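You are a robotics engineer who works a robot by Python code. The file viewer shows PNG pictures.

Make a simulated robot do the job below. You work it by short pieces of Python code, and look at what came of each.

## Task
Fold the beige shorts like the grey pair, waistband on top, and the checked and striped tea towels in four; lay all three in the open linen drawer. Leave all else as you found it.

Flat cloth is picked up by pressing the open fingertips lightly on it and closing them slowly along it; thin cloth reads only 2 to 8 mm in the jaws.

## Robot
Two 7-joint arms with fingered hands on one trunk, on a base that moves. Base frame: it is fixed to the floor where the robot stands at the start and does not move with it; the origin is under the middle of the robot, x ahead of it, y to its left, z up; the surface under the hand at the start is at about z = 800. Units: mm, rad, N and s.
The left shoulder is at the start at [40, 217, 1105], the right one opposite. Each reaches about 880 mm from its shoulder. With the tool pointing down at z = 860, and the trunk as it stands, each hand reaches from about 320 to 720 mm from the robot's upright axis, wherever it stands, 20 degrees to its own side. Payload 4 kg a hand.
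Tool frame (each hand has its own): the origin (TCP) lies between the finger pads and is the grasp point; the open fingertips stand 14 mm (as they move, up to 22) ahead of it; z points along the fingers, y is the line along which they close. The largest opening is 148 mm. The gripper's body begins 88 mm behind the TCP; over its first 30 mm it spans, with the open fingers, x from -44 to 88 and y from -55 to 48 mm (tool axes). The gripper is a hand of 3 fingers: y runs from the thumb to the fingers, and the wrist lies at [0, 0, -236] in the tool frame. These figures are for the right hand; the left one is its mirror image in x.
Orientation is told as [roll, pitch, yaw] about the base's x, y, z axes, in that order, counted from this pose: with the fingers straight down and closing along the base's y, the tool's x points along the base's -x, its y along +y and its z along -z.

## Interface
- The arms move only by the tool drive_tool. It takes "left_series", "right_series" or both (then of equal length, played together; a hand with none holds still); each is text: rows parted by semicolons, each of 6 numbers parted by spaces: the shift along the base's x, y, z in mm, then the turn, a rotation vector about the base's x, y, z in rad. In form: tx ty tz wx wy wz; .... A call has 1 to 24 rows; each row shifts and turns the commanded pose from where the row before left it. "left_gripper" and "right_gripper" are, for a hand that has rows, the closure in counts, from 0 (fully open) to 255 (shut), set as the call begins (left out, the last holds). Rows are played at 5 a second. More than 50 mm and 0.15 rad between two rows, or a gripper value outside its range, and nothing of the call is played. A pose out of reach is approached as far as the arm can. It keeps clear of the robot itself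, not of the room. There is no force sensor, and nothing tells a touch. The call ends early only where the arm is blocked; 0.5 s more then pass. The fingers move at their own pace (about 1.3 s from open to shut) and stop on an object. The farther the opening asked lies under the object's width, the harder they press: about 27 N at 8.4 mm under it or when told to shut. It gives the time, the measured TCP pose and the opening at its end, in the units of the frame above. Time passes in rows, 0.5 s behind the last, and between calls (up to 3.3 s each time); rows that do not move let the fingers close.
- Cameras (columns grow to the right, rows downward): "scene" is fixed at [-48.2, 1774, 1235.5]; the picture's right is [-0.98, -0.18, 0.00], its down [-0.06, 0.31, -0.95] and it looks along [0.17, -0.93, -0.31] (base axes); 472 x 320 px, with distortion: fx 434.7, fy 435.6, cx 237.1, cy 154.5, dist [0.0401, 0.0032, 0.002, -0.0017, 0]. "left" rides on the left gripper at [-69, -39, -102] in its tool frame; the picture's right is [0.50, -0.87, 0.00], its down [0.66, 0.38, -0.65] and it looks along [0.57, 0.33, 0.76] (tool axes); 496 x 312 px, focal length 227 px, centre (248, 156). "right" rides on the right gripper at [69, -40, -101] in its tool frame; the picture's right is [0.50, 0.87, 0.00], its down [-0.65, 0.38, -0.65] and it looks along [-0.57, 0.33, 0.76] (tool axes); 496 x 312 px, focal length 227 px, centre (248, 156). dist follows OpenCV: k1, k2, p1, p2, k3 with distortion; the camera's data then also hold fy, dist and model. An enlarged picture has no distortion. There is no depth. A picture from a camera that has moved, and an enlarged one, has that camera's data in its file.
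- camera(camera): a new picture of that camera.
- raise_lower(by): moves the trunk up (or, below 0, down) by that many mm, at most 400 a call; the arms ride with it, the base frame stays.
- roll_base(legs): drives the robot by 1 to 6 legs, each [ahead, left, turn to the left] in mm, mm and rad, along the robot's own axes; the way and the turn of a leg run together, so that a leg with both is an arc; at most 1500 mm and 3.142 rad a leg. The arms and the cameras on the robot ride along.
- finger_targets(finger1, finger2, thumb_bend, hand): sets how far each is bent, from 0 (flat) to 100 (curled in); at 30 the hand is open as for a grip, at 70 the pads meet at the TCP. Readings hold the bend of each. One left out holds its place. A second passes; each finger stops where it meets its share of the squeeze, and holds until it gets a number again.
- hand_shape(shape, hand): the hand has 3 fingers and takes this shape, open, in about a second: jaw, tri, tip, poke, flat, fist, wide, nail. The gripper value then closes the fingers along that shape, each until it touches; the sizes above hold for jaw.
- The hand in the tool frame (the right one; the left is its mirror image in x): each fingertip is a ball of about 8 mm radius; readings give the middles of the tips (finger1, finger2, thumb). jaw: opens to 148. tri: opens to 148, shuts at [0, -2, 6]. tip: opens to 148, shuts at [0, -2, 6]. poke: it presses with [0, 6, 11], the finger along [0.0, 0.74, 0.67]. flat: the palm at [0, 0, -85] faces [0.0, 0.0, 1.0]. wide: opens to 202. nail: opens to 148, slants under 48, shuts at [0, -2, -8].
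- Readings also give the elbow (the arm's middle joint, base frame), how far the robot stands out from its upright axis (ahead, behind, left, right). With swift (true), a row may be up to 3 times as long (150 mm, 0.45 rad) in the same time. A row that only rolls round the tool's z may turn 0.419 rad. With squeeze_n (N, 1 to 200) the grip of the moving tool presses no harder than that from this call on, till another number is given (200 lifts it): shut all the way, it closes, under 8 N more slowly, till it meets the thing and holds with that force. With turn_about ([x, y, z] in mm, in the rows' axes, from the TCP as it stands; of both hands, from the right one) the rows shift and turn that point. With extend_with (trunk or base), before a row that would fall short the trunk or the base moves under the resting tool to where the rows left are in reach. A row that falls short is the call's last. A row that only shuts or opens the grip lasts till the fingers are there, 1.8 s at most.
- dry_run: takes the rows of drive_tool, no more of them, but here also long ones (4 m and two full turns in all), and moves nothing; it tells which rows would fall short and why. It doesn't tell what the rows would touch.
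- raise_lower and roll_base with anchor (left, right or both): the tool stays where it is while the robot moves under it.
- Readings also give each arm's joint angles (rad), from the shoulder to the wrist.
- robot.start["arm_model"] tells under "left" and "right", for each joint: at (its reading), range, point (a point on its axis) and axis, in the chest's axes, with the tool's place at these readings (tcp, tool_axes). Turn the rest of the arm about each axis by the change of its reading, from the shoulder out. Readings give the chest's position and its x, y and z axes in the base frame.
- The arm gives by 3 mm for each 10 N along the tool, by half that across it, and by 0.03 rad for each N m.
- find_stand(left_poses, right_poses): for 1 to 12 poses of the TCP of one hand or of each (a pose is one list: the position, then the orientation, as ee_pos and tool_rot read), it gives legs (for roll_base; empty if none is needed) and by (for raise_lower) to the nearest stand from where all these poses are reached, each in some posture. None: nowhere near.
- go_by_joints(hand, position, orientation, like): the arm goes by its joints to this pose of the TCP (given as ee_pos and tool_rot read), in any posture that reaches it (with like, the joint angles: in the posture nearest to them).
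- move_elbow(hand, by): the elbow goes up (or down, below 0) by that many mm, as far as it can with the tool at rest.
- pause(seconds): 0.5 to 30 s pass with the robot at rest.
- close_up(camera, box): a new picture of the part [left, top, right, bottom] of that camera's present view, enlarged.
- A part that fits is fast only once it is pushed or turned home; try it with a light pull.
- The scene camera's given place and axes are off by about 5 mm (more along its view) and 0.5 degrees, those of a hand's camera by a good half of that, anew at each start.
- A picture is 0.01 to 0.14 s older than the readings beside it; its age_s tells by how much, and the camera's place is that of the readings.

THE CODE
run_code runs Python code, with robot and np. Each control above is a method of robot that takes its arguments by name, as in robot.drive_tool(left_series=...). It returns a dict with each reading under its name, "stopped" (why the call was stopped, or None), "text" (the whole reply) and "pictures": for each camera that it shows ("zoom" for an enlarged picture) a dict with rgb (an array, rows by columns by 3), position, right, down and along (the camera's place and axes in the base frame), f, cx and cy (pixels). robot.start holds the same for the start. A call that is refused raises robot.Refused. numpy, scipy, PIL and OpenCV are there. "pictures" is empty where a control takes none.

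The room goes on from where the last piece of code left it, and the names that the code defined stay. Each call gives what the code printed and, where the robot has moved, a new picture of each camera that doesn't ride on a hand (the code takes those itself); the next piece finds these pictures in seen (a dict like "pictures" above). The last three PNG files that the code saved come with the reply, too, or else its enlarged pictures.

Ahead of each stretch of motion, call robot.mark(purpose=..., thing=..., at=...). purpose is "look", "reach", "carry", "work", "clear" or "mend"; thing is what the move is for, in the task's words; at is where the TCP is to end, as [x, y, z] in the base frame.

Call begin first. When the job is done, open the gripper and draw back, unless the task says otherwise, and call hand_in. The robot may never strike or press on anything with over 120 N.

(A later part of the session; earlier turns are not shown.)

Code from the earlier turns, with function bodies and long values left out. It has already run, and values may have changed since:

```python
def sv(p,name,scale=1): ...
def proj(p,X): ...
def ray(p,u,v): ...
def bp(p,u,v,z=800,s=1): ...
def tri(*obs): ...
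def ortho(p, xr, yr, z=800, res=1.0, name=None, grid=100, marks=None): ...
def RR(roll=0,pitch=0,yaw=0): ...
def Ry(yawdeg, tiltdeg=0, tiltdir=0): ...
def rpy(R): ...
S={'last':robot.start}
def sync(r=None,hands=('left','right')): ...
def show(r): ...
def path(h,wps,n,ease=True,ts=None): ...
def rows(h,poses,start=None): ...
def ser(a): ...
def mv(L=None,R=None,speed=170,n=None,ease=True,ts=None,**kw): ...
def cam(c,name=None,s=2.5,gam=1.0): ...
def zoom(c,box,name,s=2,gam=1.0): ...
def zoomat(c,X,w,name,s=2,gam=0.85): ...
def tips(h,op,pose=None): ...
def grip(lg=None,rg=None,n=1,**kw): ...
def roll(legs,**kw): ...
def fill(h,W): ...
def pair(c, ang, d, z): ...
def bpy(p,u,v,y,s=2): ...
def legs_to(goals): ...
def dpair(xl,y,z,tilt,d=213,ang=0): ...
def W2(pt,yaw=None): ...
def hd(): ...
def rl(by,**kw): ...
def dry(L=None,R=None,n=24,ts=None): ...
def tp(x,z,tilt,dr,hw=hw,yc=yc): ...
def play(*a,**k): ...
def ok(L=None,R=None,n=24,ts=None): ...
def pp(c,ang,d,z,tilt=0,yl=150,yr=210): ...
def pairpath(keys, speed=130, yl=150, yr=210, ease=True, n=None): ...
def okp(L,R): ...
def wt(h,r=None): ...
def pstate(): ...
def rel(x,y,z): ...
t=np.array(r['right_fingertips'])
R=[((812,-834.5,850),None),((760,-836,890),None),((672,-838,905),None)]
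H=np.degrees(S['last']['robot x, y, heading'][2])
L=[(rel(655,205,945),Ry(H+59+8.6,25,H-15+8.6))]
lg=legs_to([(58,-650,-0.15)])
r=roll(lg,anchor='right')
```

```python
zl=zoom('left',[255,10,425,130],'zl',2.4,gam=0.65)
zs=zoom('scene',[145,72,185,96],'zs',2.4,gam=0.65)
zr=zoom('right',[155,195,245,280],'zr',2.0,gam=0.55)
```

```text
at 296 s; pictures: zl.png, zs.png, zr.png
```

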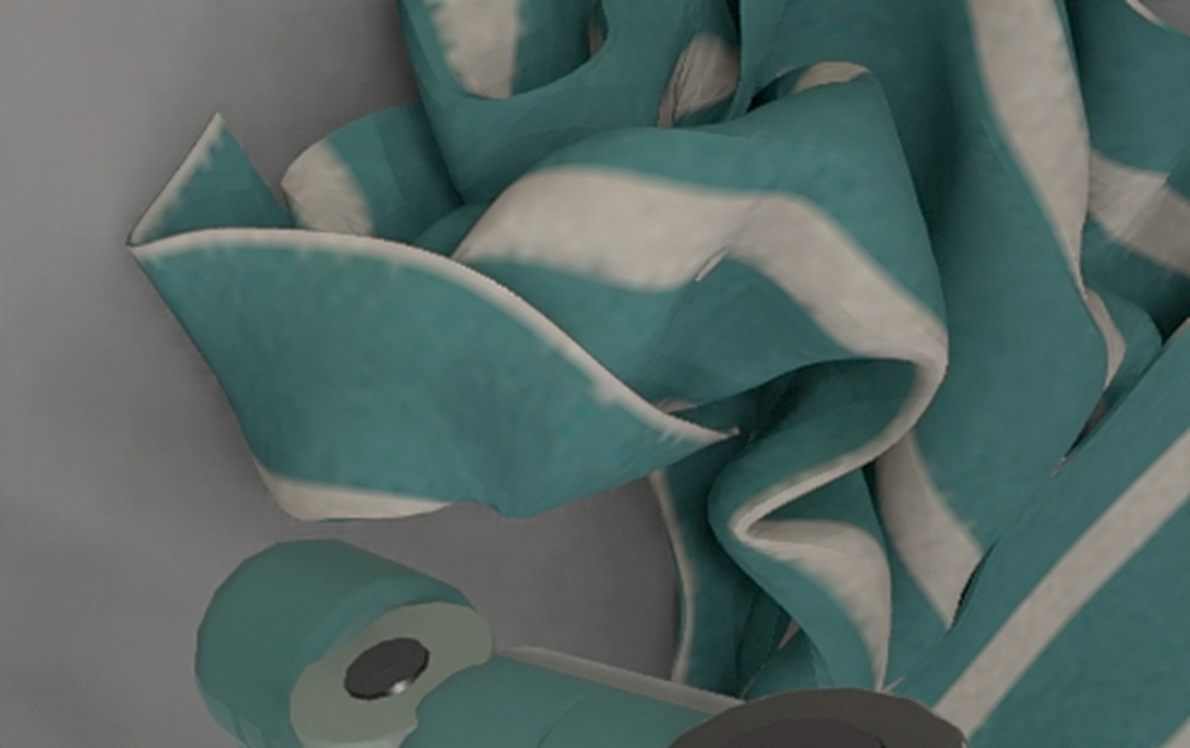

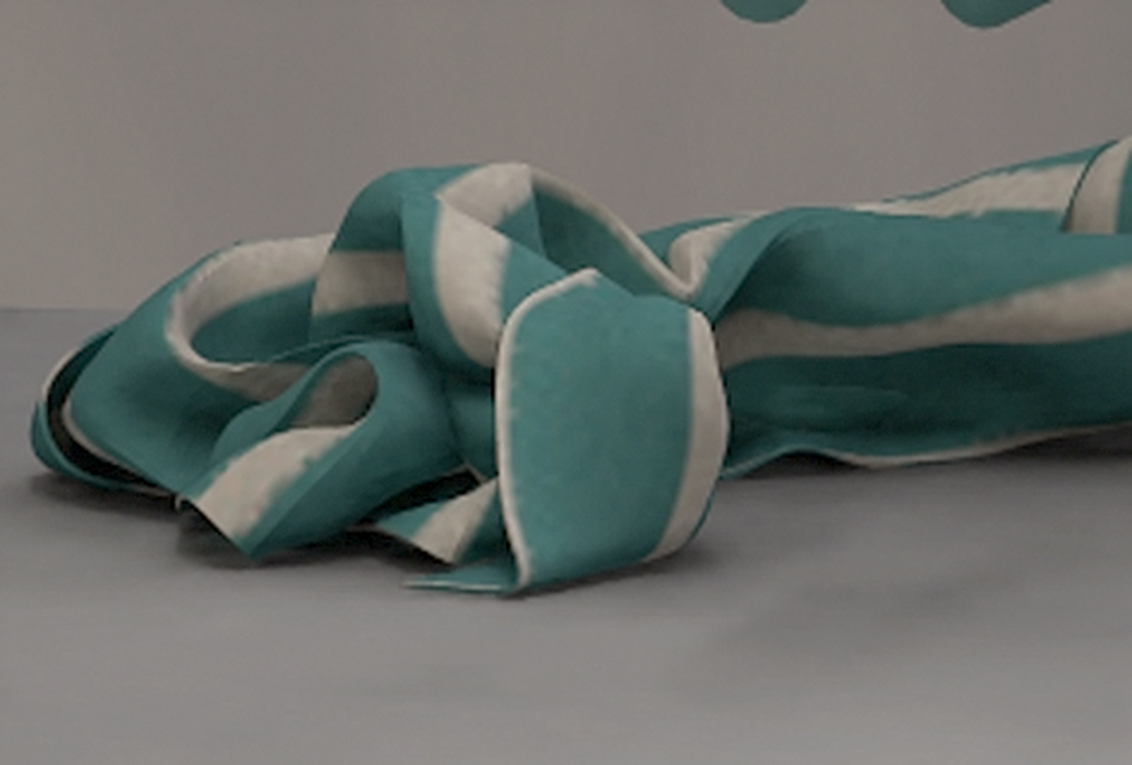

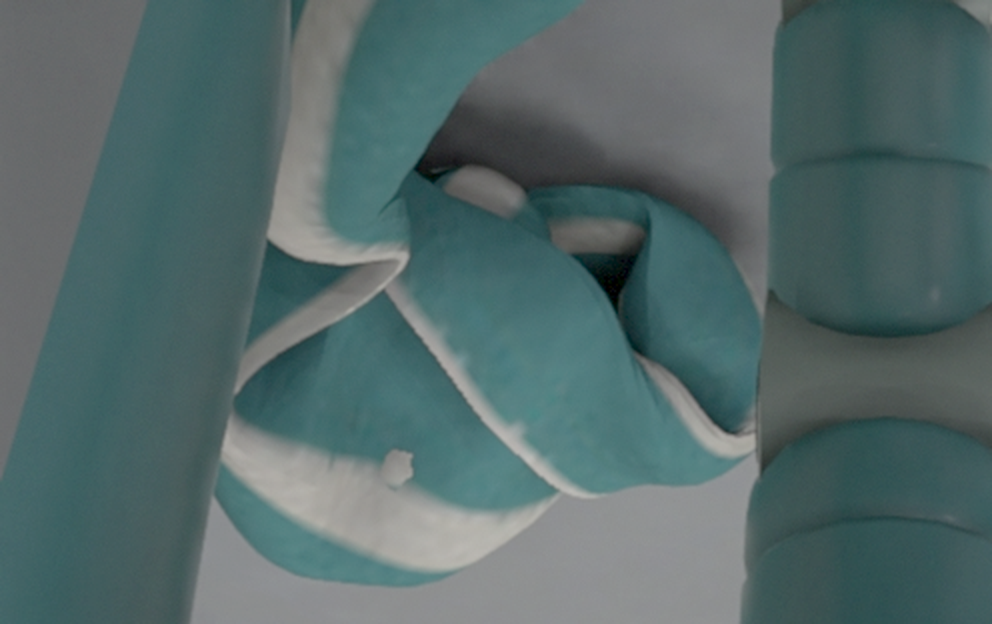

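```python
print('tip',bp(zl,218,113,802.5,2.4),tri((zl,218,113,2.4),(zs,405,583,2.4)))
print('bend',bp(zl,130,243,802.5,2.4),tri((zl,130,243,2.4),(zs,522,590,2.4)))
print('stripe low',tri((zl,255,462,2.4),(zs,648,560,2.4)))
print('top fold',tri((zl,738,432,2.4),(zs,595,272,2.4)))
print('nbr corner',bp(zl,282,182,804,2.4),tri((zl,282,182,2.4),(zs,452,563,2.4)))
# hem curve by epipolar search
hs=np.array([(522,585),(512,540),(503,480),(500,420),(503,350),(520,312),(555,288),(595,272)],float)
hs=np.vstack([np.linspace(hs[i],hs[i+1],12) for i in range(len(hs)-1)])
for uv in [(170,243),(220,236),(290,237),(370,248),(440,267),(520,312),(600,380),(670,425)]:
    best=min((tri((zl,*uv,2.4),(zs,*q,2.4)) for q in hs),key=lambda t:t[1][0]); print(uv,np.round(best[0]),best[1])
print(zl['position'])
```

```text
tip [ 841.56718068 -580.28622324  802.5       ] (array([ 841.14411485, -580.37578107,  802.54227119]), [0.4, 0.4])
bend [ 816.01777803 -575.33700693  802.5       ] (array([ 815.14926217, -575.48531932,  802.79804976]), [0.8, 0.8])
stripe low (array([ 797.49821081, -614.53070824,  802.92497179]), [3.6, 3.6])
top fold (array([ 830.41111643, -673.04755671,  851.51599743]), [0.1, 0.1])
nbr corner [ 837.60064202 -596.02204351  804.        ] (array([ 837.02751124, -596.15524487,  804.03434599]), [0.6, 0.6])
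(170, 243) [ 817. -578.  813.] [0.0, 0.0]
(220, 236) [ 820. -582.  824.] [0.0, 0.0]
(290, 237) [ 821. -587.  840.] [0.0, 0.0]
(370, 248) [ 824. -597.  846.] [0.1, 0.1]
(440, 267) [ 834. -620.  826.] [0.0, 0.0]
(520, 312) [ 846. -660.  792.] [0.0, 0.0]
(600, 380) [ 824. -640.  855.] [0.1, 0.1]
(670, 425) [ 825. -658.  854.] [0.3, 0.3]
[ 759.  -492.1 1060.6]
at 296 s; pictures: none, as the robot has not moved
```

```python
robot.mark(purpose='reach',thing='striped tea towel',at=[803,-585,823])
Rq=Ry(75,20,-15)
L=[((803,-572,885),Rq),((804,-580,850),None),((803,-585.5,823),None)]
assert ok(L,None)
r=mv(L,None,speed=110,lg=168); print(np.round(wt('left'),1))
pl=cam('left'); zl=zoom('left',[130,40,380,210],'zl',2.2,gam=0.6)
zs=zoom('scene',[150,70,190,96],'zs',2.2,gam=0.65)
```

```text
t 298.7 stopped None base [61.5, -653.5, -0.147] chest z 1056.4
  left [804.2, -587.8, 823.2] [-0.348, 0.0, 1.307] open 48.9 cmd [ 803.  -585.5  823. ] elb [497.1, -402.4, 1082.0] q [1.665, 0.34, -1.84, 0.949, -1.904, 1.319, 0.15]
  right [673.7, -837.7, 908.2] [-0.004, 0.002, 0.643] open 30.3 cmd [ 673.7 -837.4  908. ] elb [415.4, -954.0, 1133.5] q [1.805, 0.166, -1.789, 0.885, -1.908, 1.923, 0.853]
[[ 799.2 -556.1  812.4]
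 [ 783.6 -612.3  811.8]
 [ 836.2 -596.7  829. ]]
at 299 s; pictures: scene, zl.png, zs.png
```

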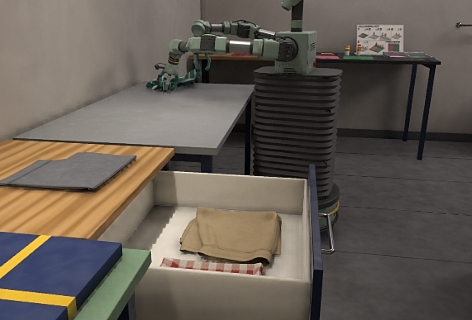

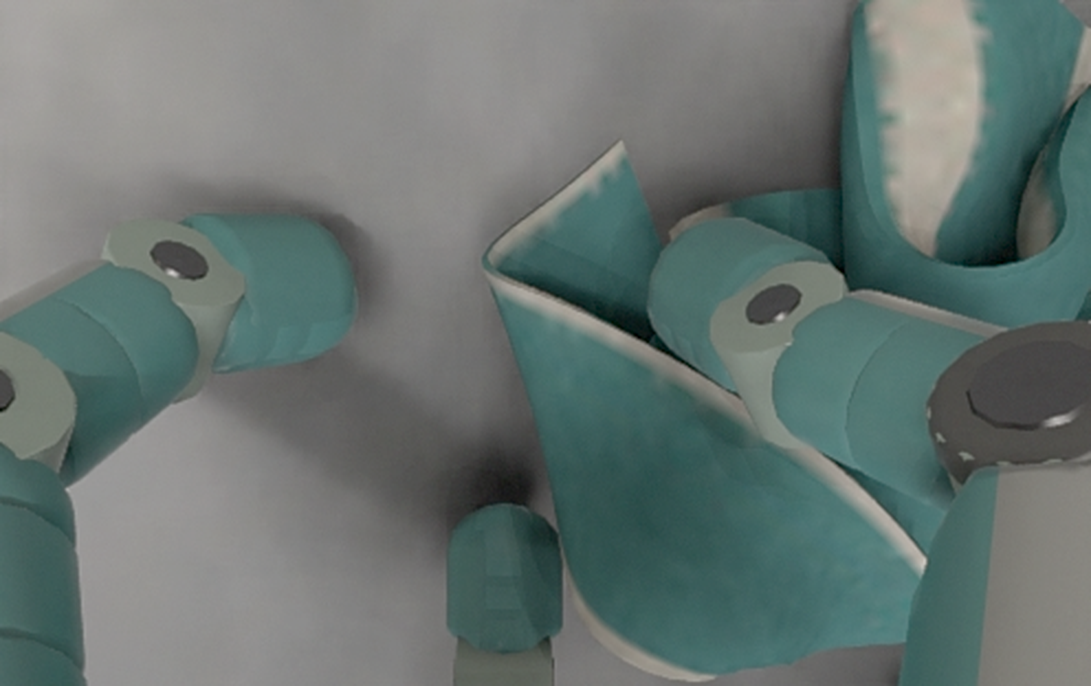

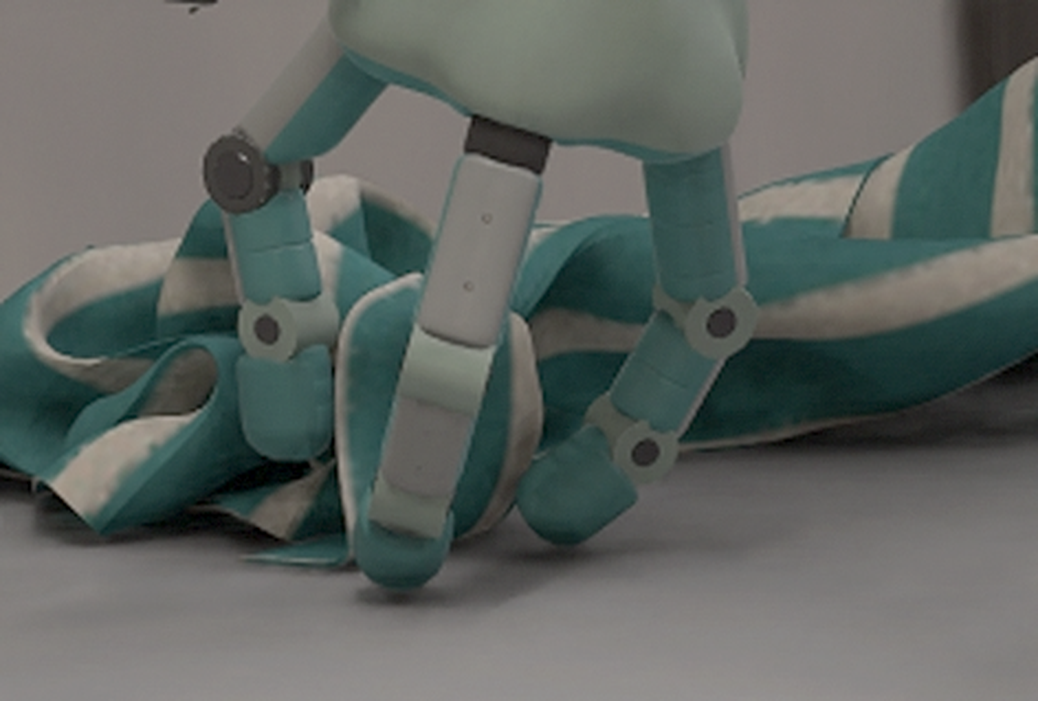

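```python
r=robot.finger_targets(hand='left',finger1=71,finger2=71,thumb_bend=71); show(r); print(r['left_bend'],r['left_fingertips'])
pl=cam('left'); zl=zoom('left',[130,40,380,210],'zl',2.2,gam=0.6)
zs=zoom('scene',[150,70,190,96],'zs',2.2,gam=0.65)
```

```text
t 299.8 stopped None base [61.5, -653.5, -0.147] chest z 1056.4
  left [804.1, -587.9, 823.1] [-0.348, 0.001, 1.308] open 1.4 cmd [ 803.  -585.5  823. ] elb [497.1, -402.4, 1082.0] q [1.665, 0.34, -1.84, 0.949, -1.904, 1.319, 0.15]
  right [673.7, -837.6, 908.1] [-0.004, 0.002, 0.643] open 30.3 cmd [ 673.7 -837.4  908. ] elb [417.3, -955.6, 1138.1] q [1.805, 0.164, -1.789, 0.885, -1.908, 1.923, 0.853]
[68.0, 67.0, 69.0] [[-8.9, 5.2, 7.0], [9.3, 6.4, 6.7], [0.5, -7.7, 6.2]]
at 300 s; pictures: scene, zl.png, zs.png
```

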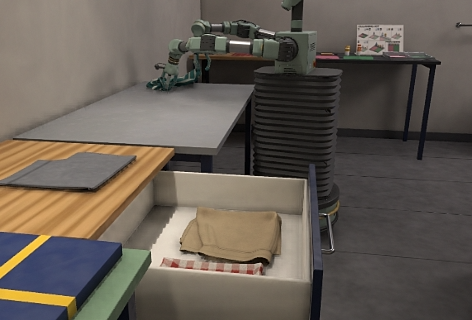

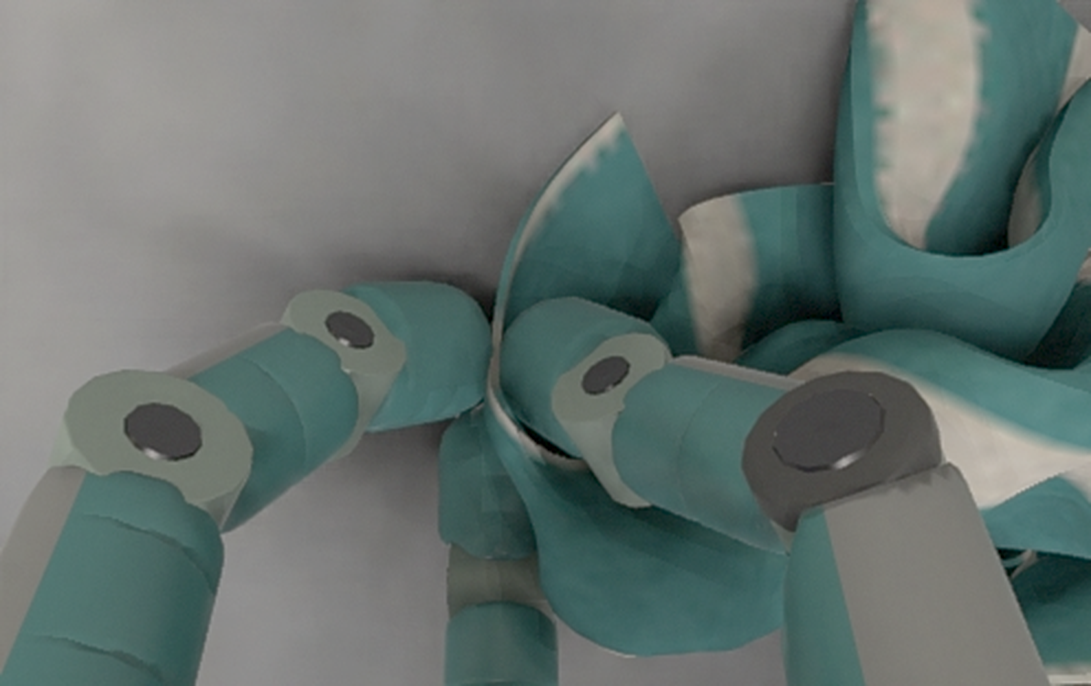

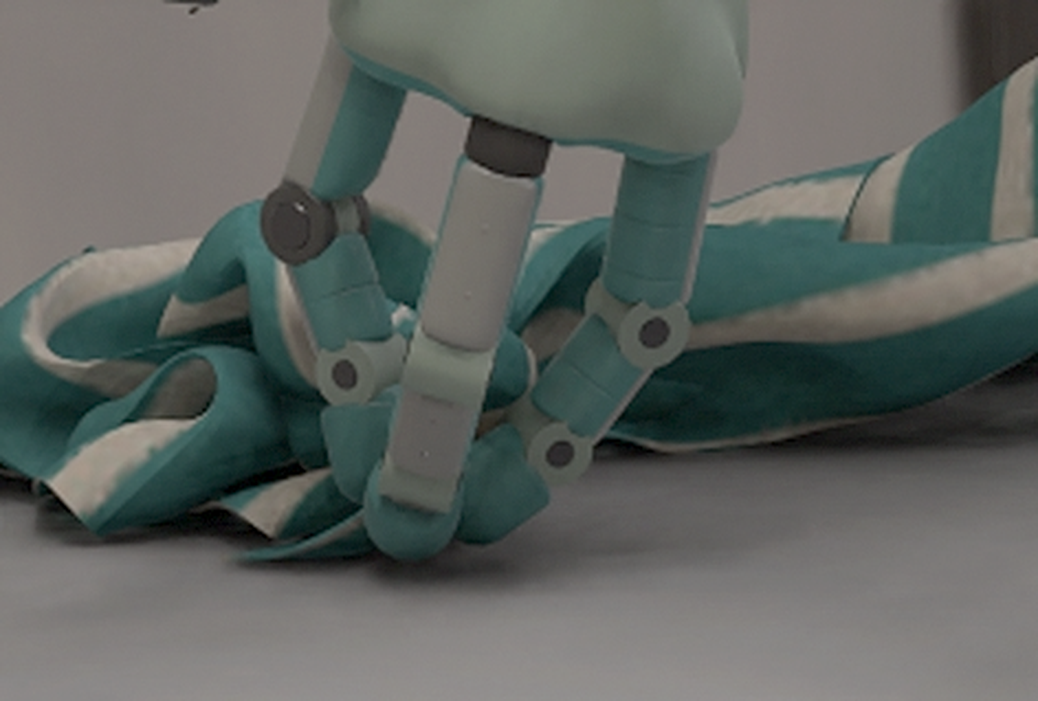

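```python
robot.mark(purpose='work',thing='striped tea towel',at=[660,-540,1230])
L=[((795,-580,880),None),((720,-550,980),Ry(75,10,-15)),((640,-540,1030),Ry(70))]
R=[((672,-845,930),None),((640,-875,995),None),((590,-895,1030),Ry(30))]
assert ok(L,R)
r=mv(L,R,speed=150,ts=[.2,.65,1]); print(r['left_bend'],r['right_bend'])
r=rl(220)
pl=cam('left','l.png',2,gam=0.65); pr=cam('right','r.png',2,gam=0.6)
zs=zoom('scene',[140,0,250,100],'zs',2.2,gam=0.65)
```

```text
t 303.3 stopped None base [61.5, -653.4, -0.147] chest z 1056.4
  left [636.8, -540.8, 1027.9] [0.002, -0.002, 1.22] open 1.3 cmd [ 640. -540. 1030.] elb [436.8, -341.1, 1237.6] q [2.161, 0.485, -1.953, 1.304, -1.721, 2.0, -0.129]
  right [588.8, -897.1, 1028.7] [0.001, 0.001, 0.52] open 30.3 cmd [ 590. -895. 1030.] elb [352.9, -1041.3, 1218.5] q [2.07, 0.431, -1.785, 1.258, -1.869, 2.115, 0.984]
[68.0, 68.0, 70.0] [52.0, 68.0, 70.0]
t 306.7 stopped None base [61.5, -653.5, -0.147] chest z 1275.9
  left [637.3, -539.9, 1247.3] [0.005, -0.002, 1.219] open 1.2 cmd [ 637.3 -539.9 1247.3] elb [433.7, -341.4, 1453.4] q [2.161, 0.485, -1.953, 1.307, -1.719, 1.998, -0.127]
  right [590.2, -897.3, 1248.4] [0.001, 0.001, 0.52] open 30.3 cmd [ 590.2 -897.3 1248.4] elb [351.3, -1041.9, 1437.2] q [2.068, 0.435, -1.778, 1.264, -1.876, 2.121, 0.986]
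at 308 s; pictures: scene, l.png, r.png, zs.png
```

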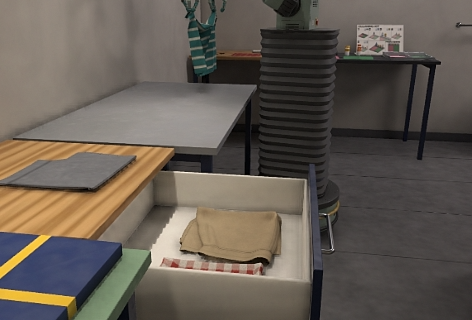

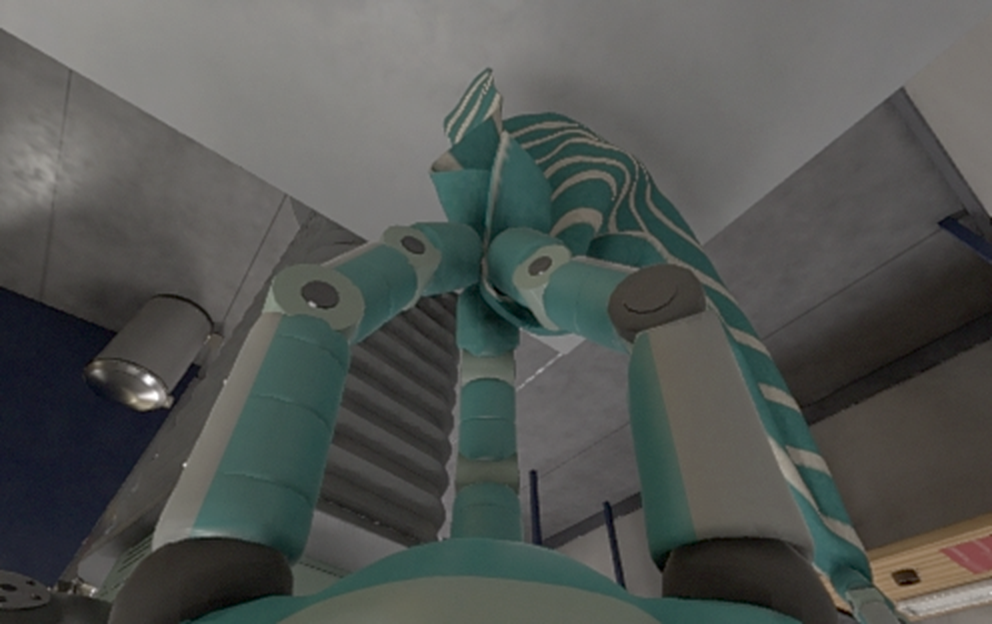

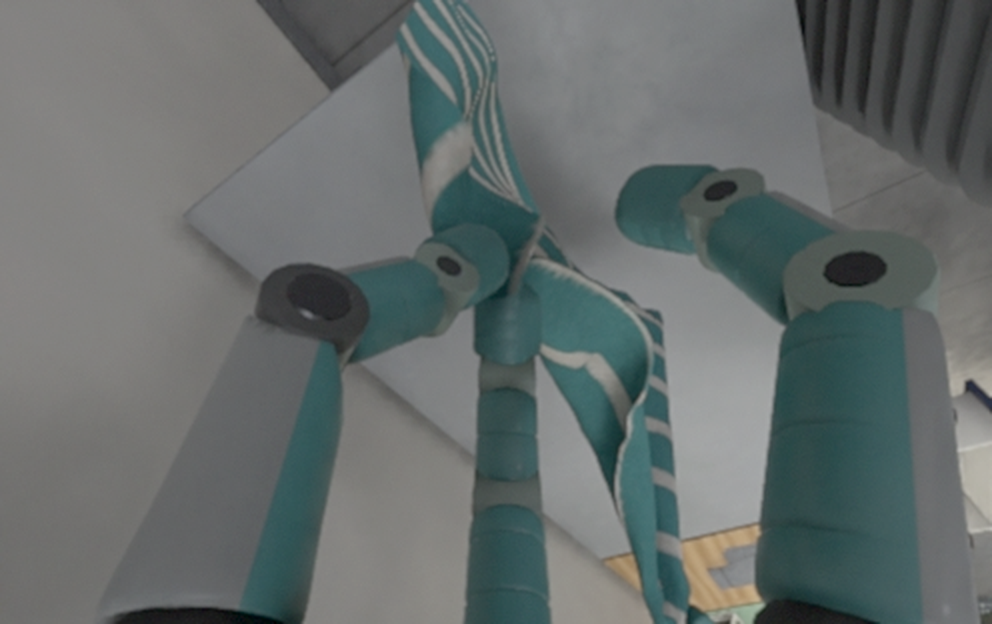

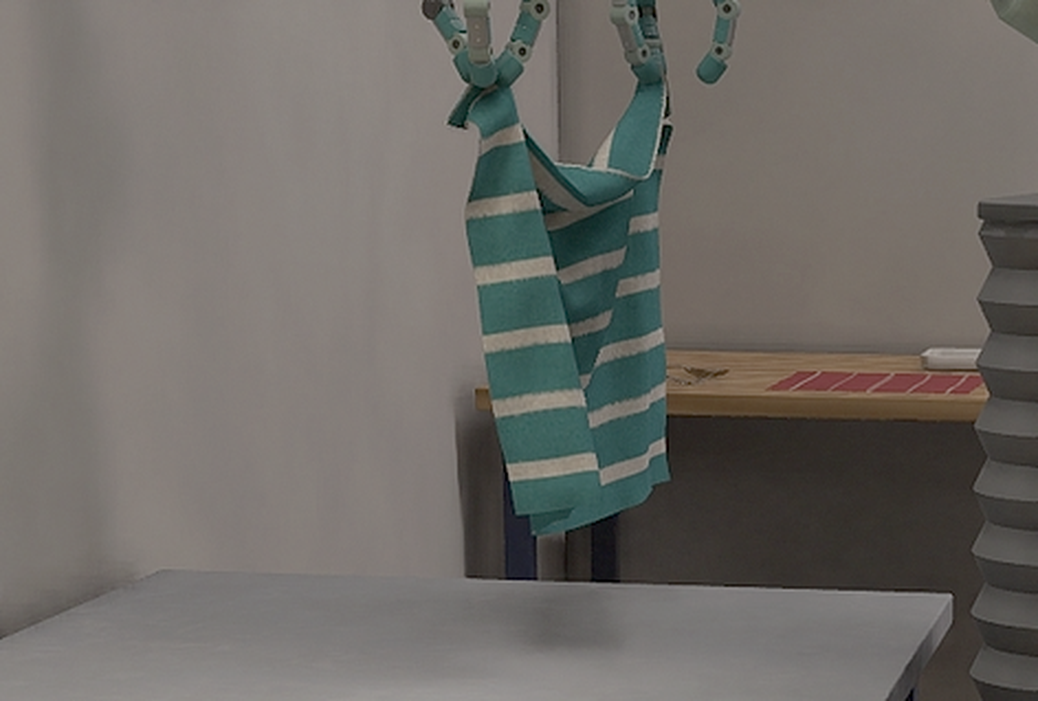

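```python
zs=zoom('scene',[180,0,225,36],'zs',2.2,gam=0.6)
zr=zoom('right',[230,100,400,312],'zr',2.2,gam=0.55)
```

```text
at 310 s; pictures: zs.png, zr.png
```

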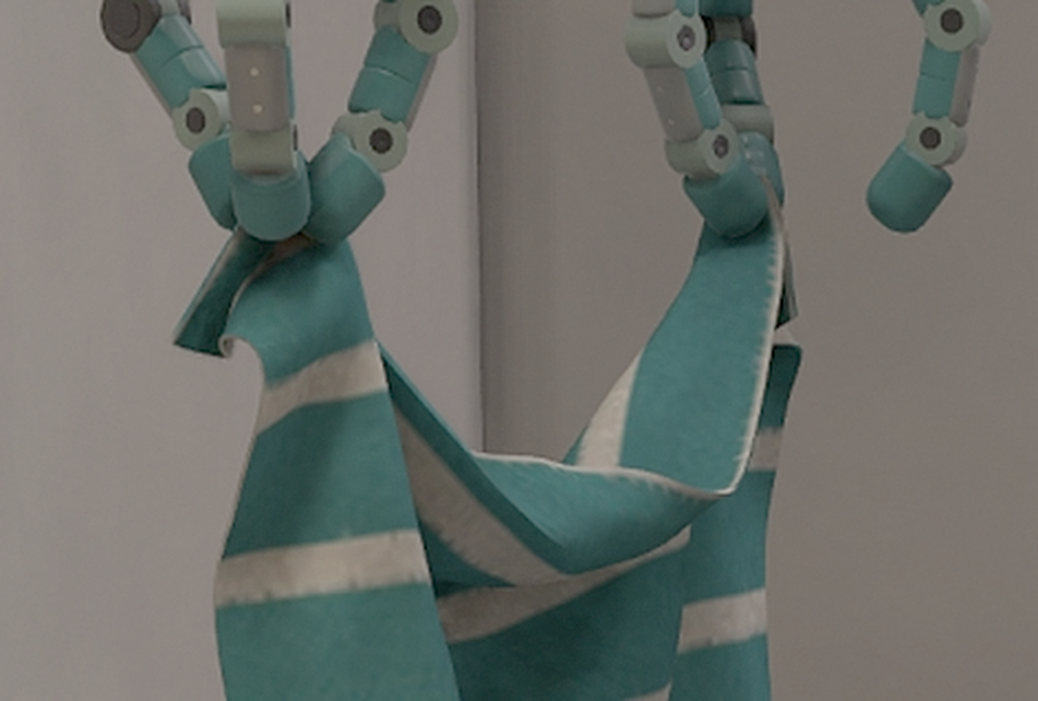

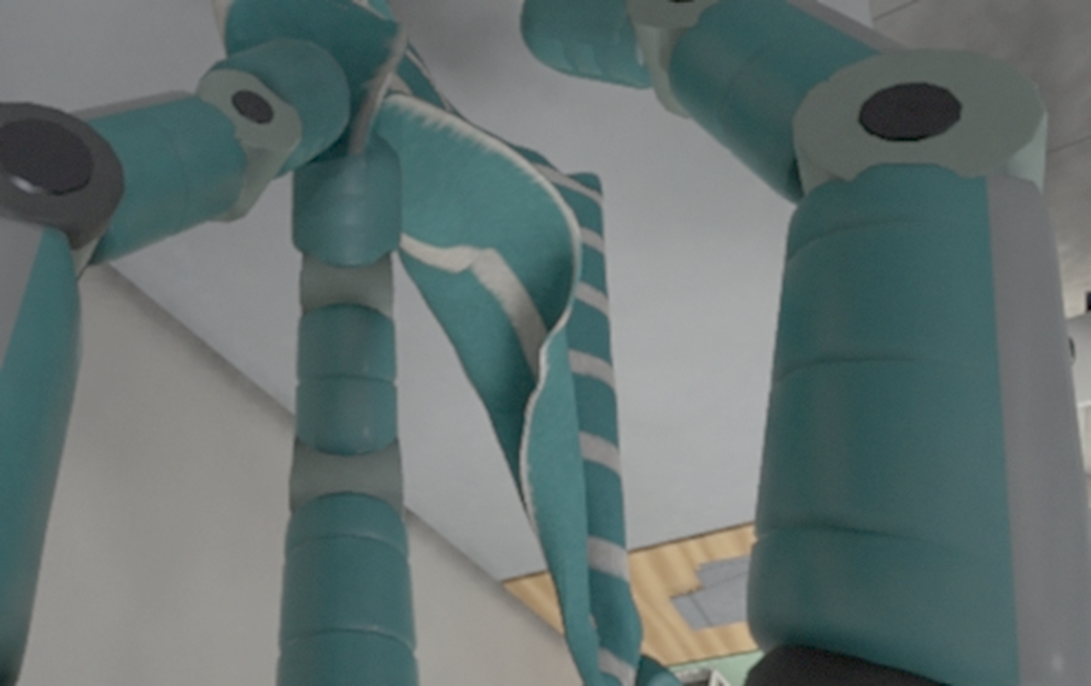

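```python
r=rl(-45)
yc2=-555
def sp(x,z,tilt,hw): return ((x,yc2+hw,z),Ry(70,tilt,0)),((x,yc2-hw,z),Ry(30,tilt,0))
a,b=sp(765,1200,24,199)
full=[sp(*k) for k in [(765,1200,24,199),(745,1160,24,199),(690,1115,22,199),(560,1000,15,199),(420,875,5,199),(348,824,0,199)]]
print(ok([f[0] for f in full],[f[1] for f in full]))
```

```text
t 311.0 stopped None base [61.5, -653.5, -0.147] chest z 1232.0
  left [637.2, -541.4, 1202.8] [0.003, -0.002, 1.219] open 1.2 cmd [ 637.2 -541.4 1202.8] elb [433.9, -341.5, 1410.4] q [2.162, 0.485, -1.953, 1.311, -1.717, 1.997, -0.126]
  right [588.8, -898.6, 1203.6] [0.001, -0.001, 0.522] open 30.3 cmd [ 588.8 -898.6 1203.6] elb [348.7, -1044.8, 1389.9] q [2.068, 0.435, -1.78, 1.26, -1.876, 2.119, 0.983]
right hand would fall short: row 4, 5, 6 (row 4: the arm is stretched; short by 9.0 mm and 0.017 rad; another posture of the arm reaches the last pose; with extend_with the robot looks for a place from which the rows are in reach)
False
at 311 s; pictures: scene
```

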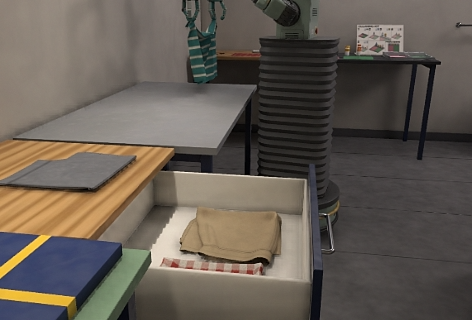

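```python
KS=[(762,1198,32,199),(742,1158,30,199),(688,1113,25,199),(560,1000,15,199),(420,875,5,199),(350,824,0,199)]
full=[sp(*k) for k in KS]
g=ok([f[0] for f in full],[f[1] for f in full]); print(g)
if g:
    robot.mark(purpose='work',thing='striped tea towel',at=[762,-356,1198])
    r=mv([full[0][0]],[full[0][1]],speed=130); print(r['left_bend'],r['right_bend'])
    robot.pause(seconds=0.5)
    pl=cam('left','l.png',2,gam=0.65); pr=cam('right','r.png',2,gam=0.6)
    zs=zoom('scene',[110,0,220,100],'zs',2.2,gam=0.65)
```

```text
True
t 315.0 stopped None base [61.5, -653.4, -0.147] chest z 1230.0
  left [759.9, -354.7, 1197.4] [-0.538, -0.182, 1.269] open 1.2 cmd [ 762. -356. 1198.] elb [389.8, -215.8, 1352.1] q [2.115, 0.887, -1.92, 1.417, -2.025, 1.48, -0.106]
  right [762.9, -749.9, 1197.4] [-0.308, -0.474, 0.598] open 30.3 cmd [ 762. -754. 1198.] elb [408.4, -917.9, 1350.2] q [1.899, 0.061, -1.627, 0.951, -2.138, 1.574, 1.354]
[69.0, 68.0, 70.0] [52.0, 68.0, 70.0]
at 316 s; pictures: scene, l.png, r.png, zs.png
```

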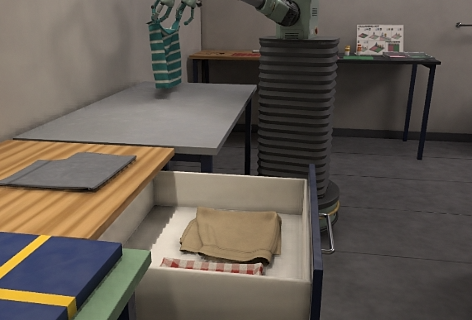

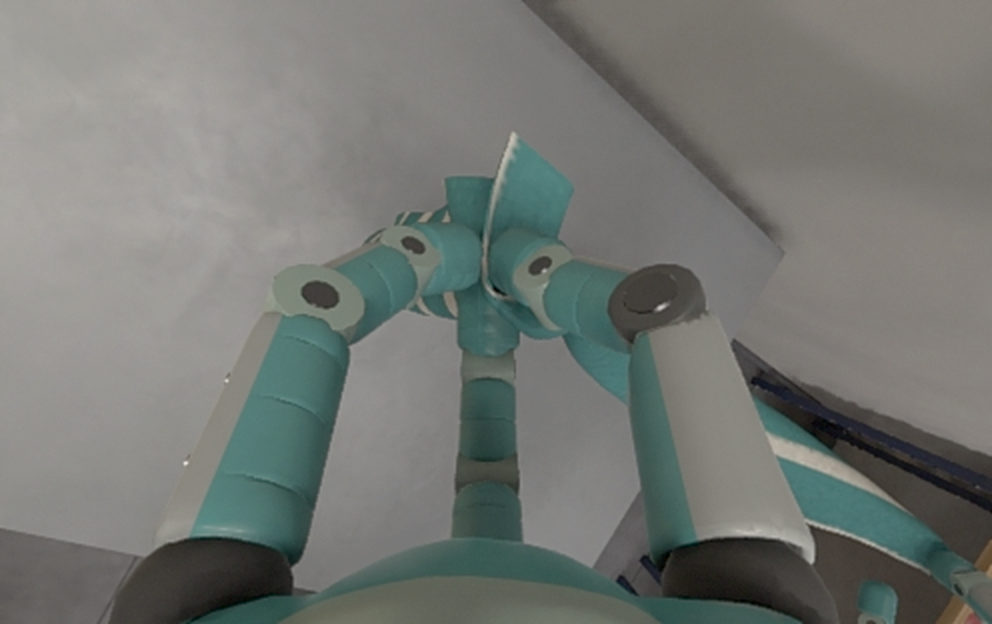

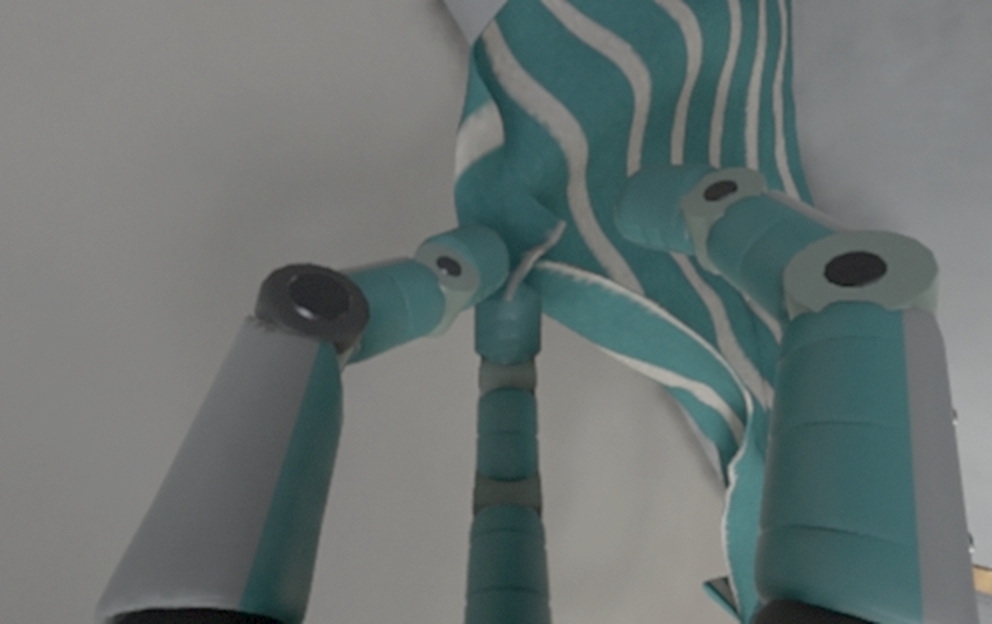

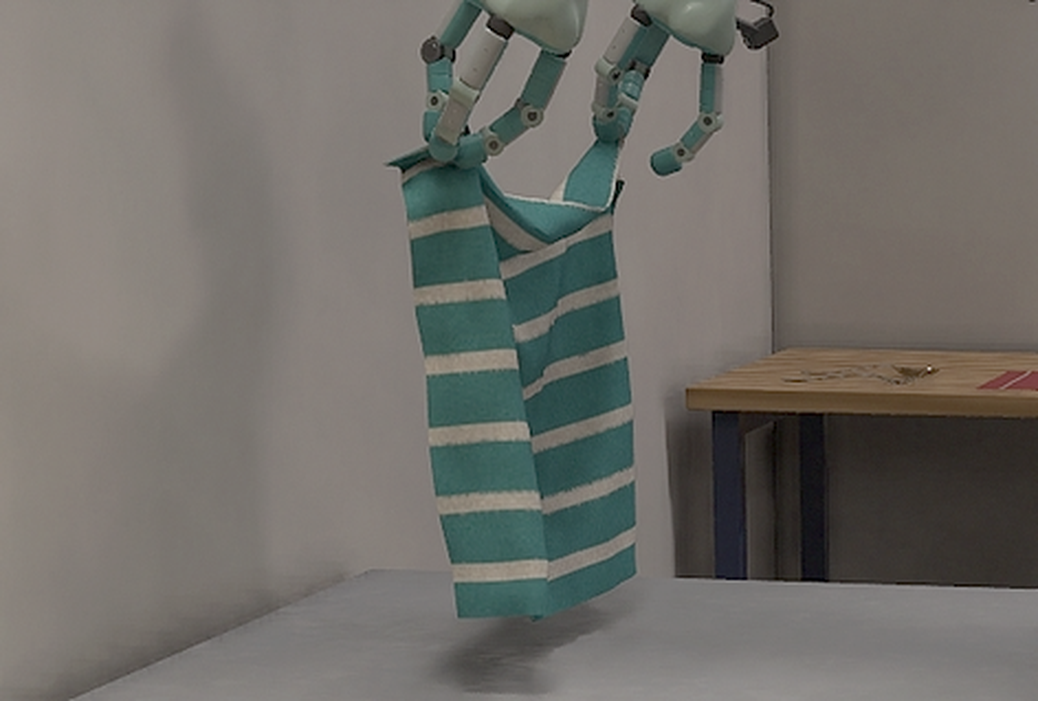

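```python
def sp(x,z,tilt,hw): return ((x,yc2+hw,z),Ry(105,tilt,0)),((x,yc2-hw-2,z),Ry(30,tilt,0))
KS=[(762,1192,32,208),(742,1158,30,208),(688,1113,25,208),(560,1000,15,208),(420,875,5,208),(350,824,0,208)]
full=[sp(*k) for k in KS]
assert ok([f[0] for f in full],[f[1] for f in full])
r=mv([full[0][0]],[full[0][1]],speed=130); print(r['left_bend'],r['right_bend'])
pl=cam('left','l.png',2,gam=0.65); pr=cam('right','r.png',2,gam=0.6)
zs=zoom('scene',[110,0,220,100],'zs',2.2,gam=0.65)
```

```text
t 321.5 stopped None base [61.5, -653.5, -0.147] chest z 1230.0
  left [760.9, -345.9, 1191.2] [-0.543, 0.142, 1.791] open 1.2 cmd [ 762. -347. 1192.] elb [389.5, -207.9, 1342.6] q [2.061, 0.911, -1.843, 1.405, -2.072, 1.518, 0.463]
  right [761.7, -763.7, 1192.3] [-0.306, -0.475, 0.599] open 30.3 cmd [ 762. -765. 1192.] elb [410.1, -928.6, 1345.7] q [1.89, 0.099, -1.628, 0.993, -2.143, 1.564, 1.363]
[69.0, 68.0, 70.0] [52.0, 68.0, 70.0]
at 322 s; pictures: scene, l.png, r.png, zs.png
```

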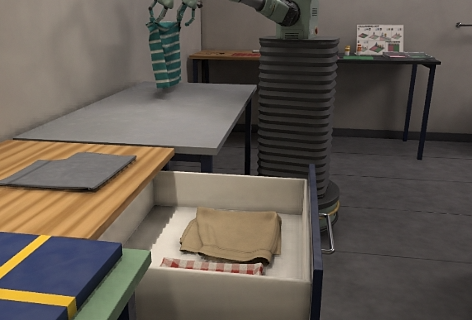

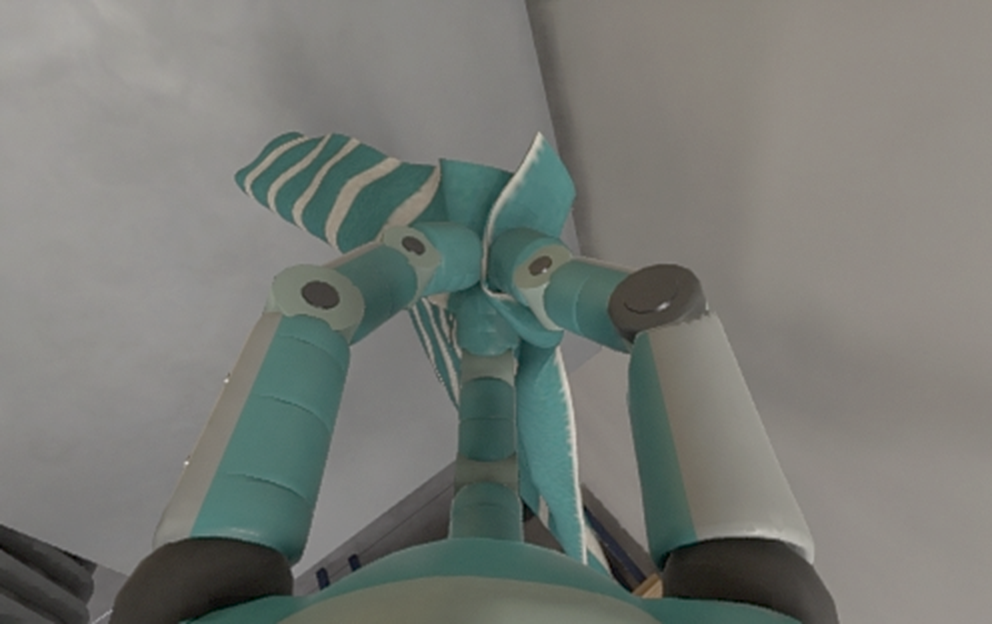

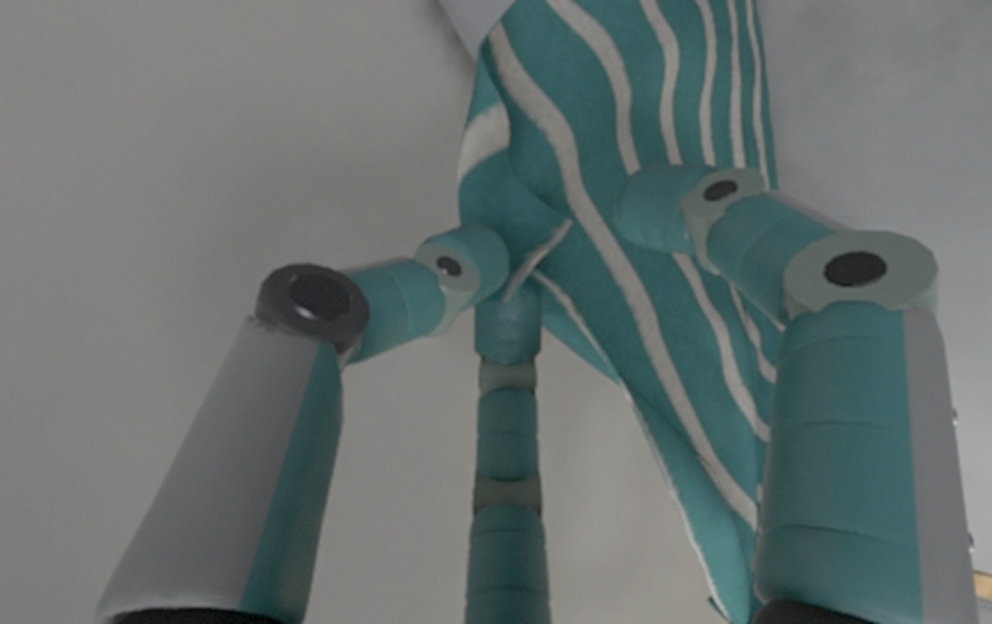

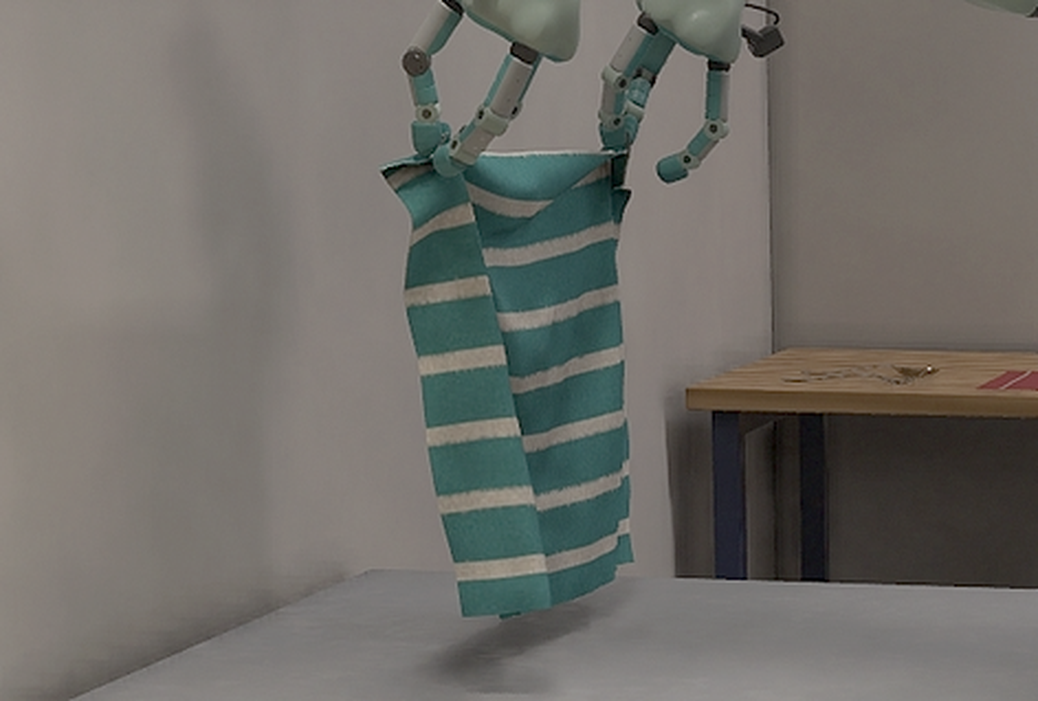

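```python
robot.mark(purpose='work',thing='striped tea towel',at=[350,-348,824])
KS=[(750,1152,30,207),(690,1108,25,207),(560,998,15,207),(420,878,5,207),(352,826,0,207)]
full=[sp(*k) for k in KS]
assert ok([f[0] for f in full],[f[1] for f in full])
r=mv([f[0] for f in full],[f[1] for f in full],speed=150); print(r['left_bend'],r['right_bend'])
pl=cam('left','l.png',2,gam=0.65); pr=cam('right','r.png',2,gam=0.6)
zs=zoom('scene',[140,65,255,115],'zs',2.4,gam=0.65)
```

```text
t 327.4 stopped None base [61.5, -653.5, -0.147] chest z 1229.6
  left [352.7, -345.8, 822.7] [-0.004, 0.004, 1.835] open 1.2 cmd [ 352. -348.  826.] elb [281.1, -109.9, 1198.5] q [1.41, 1.354, -2.19, 2.428, -2.608, 1.318, 1.285]
  right [350.6, -763.1, 827.3] [0.002, 0.001, 0.523] open 30.3 cmd [ 352. -764.  826.] elb [377.4, -1036.5, 1123.4] q [1.283, 0.398, -1.899, 2.239, -2.573, 1.686, 2.316]
[69.0, 68.0, 70.0] [52.0, 68.0, 70.0]
at 327 s; pictures: scene, l.png, r.png, zs.png
```

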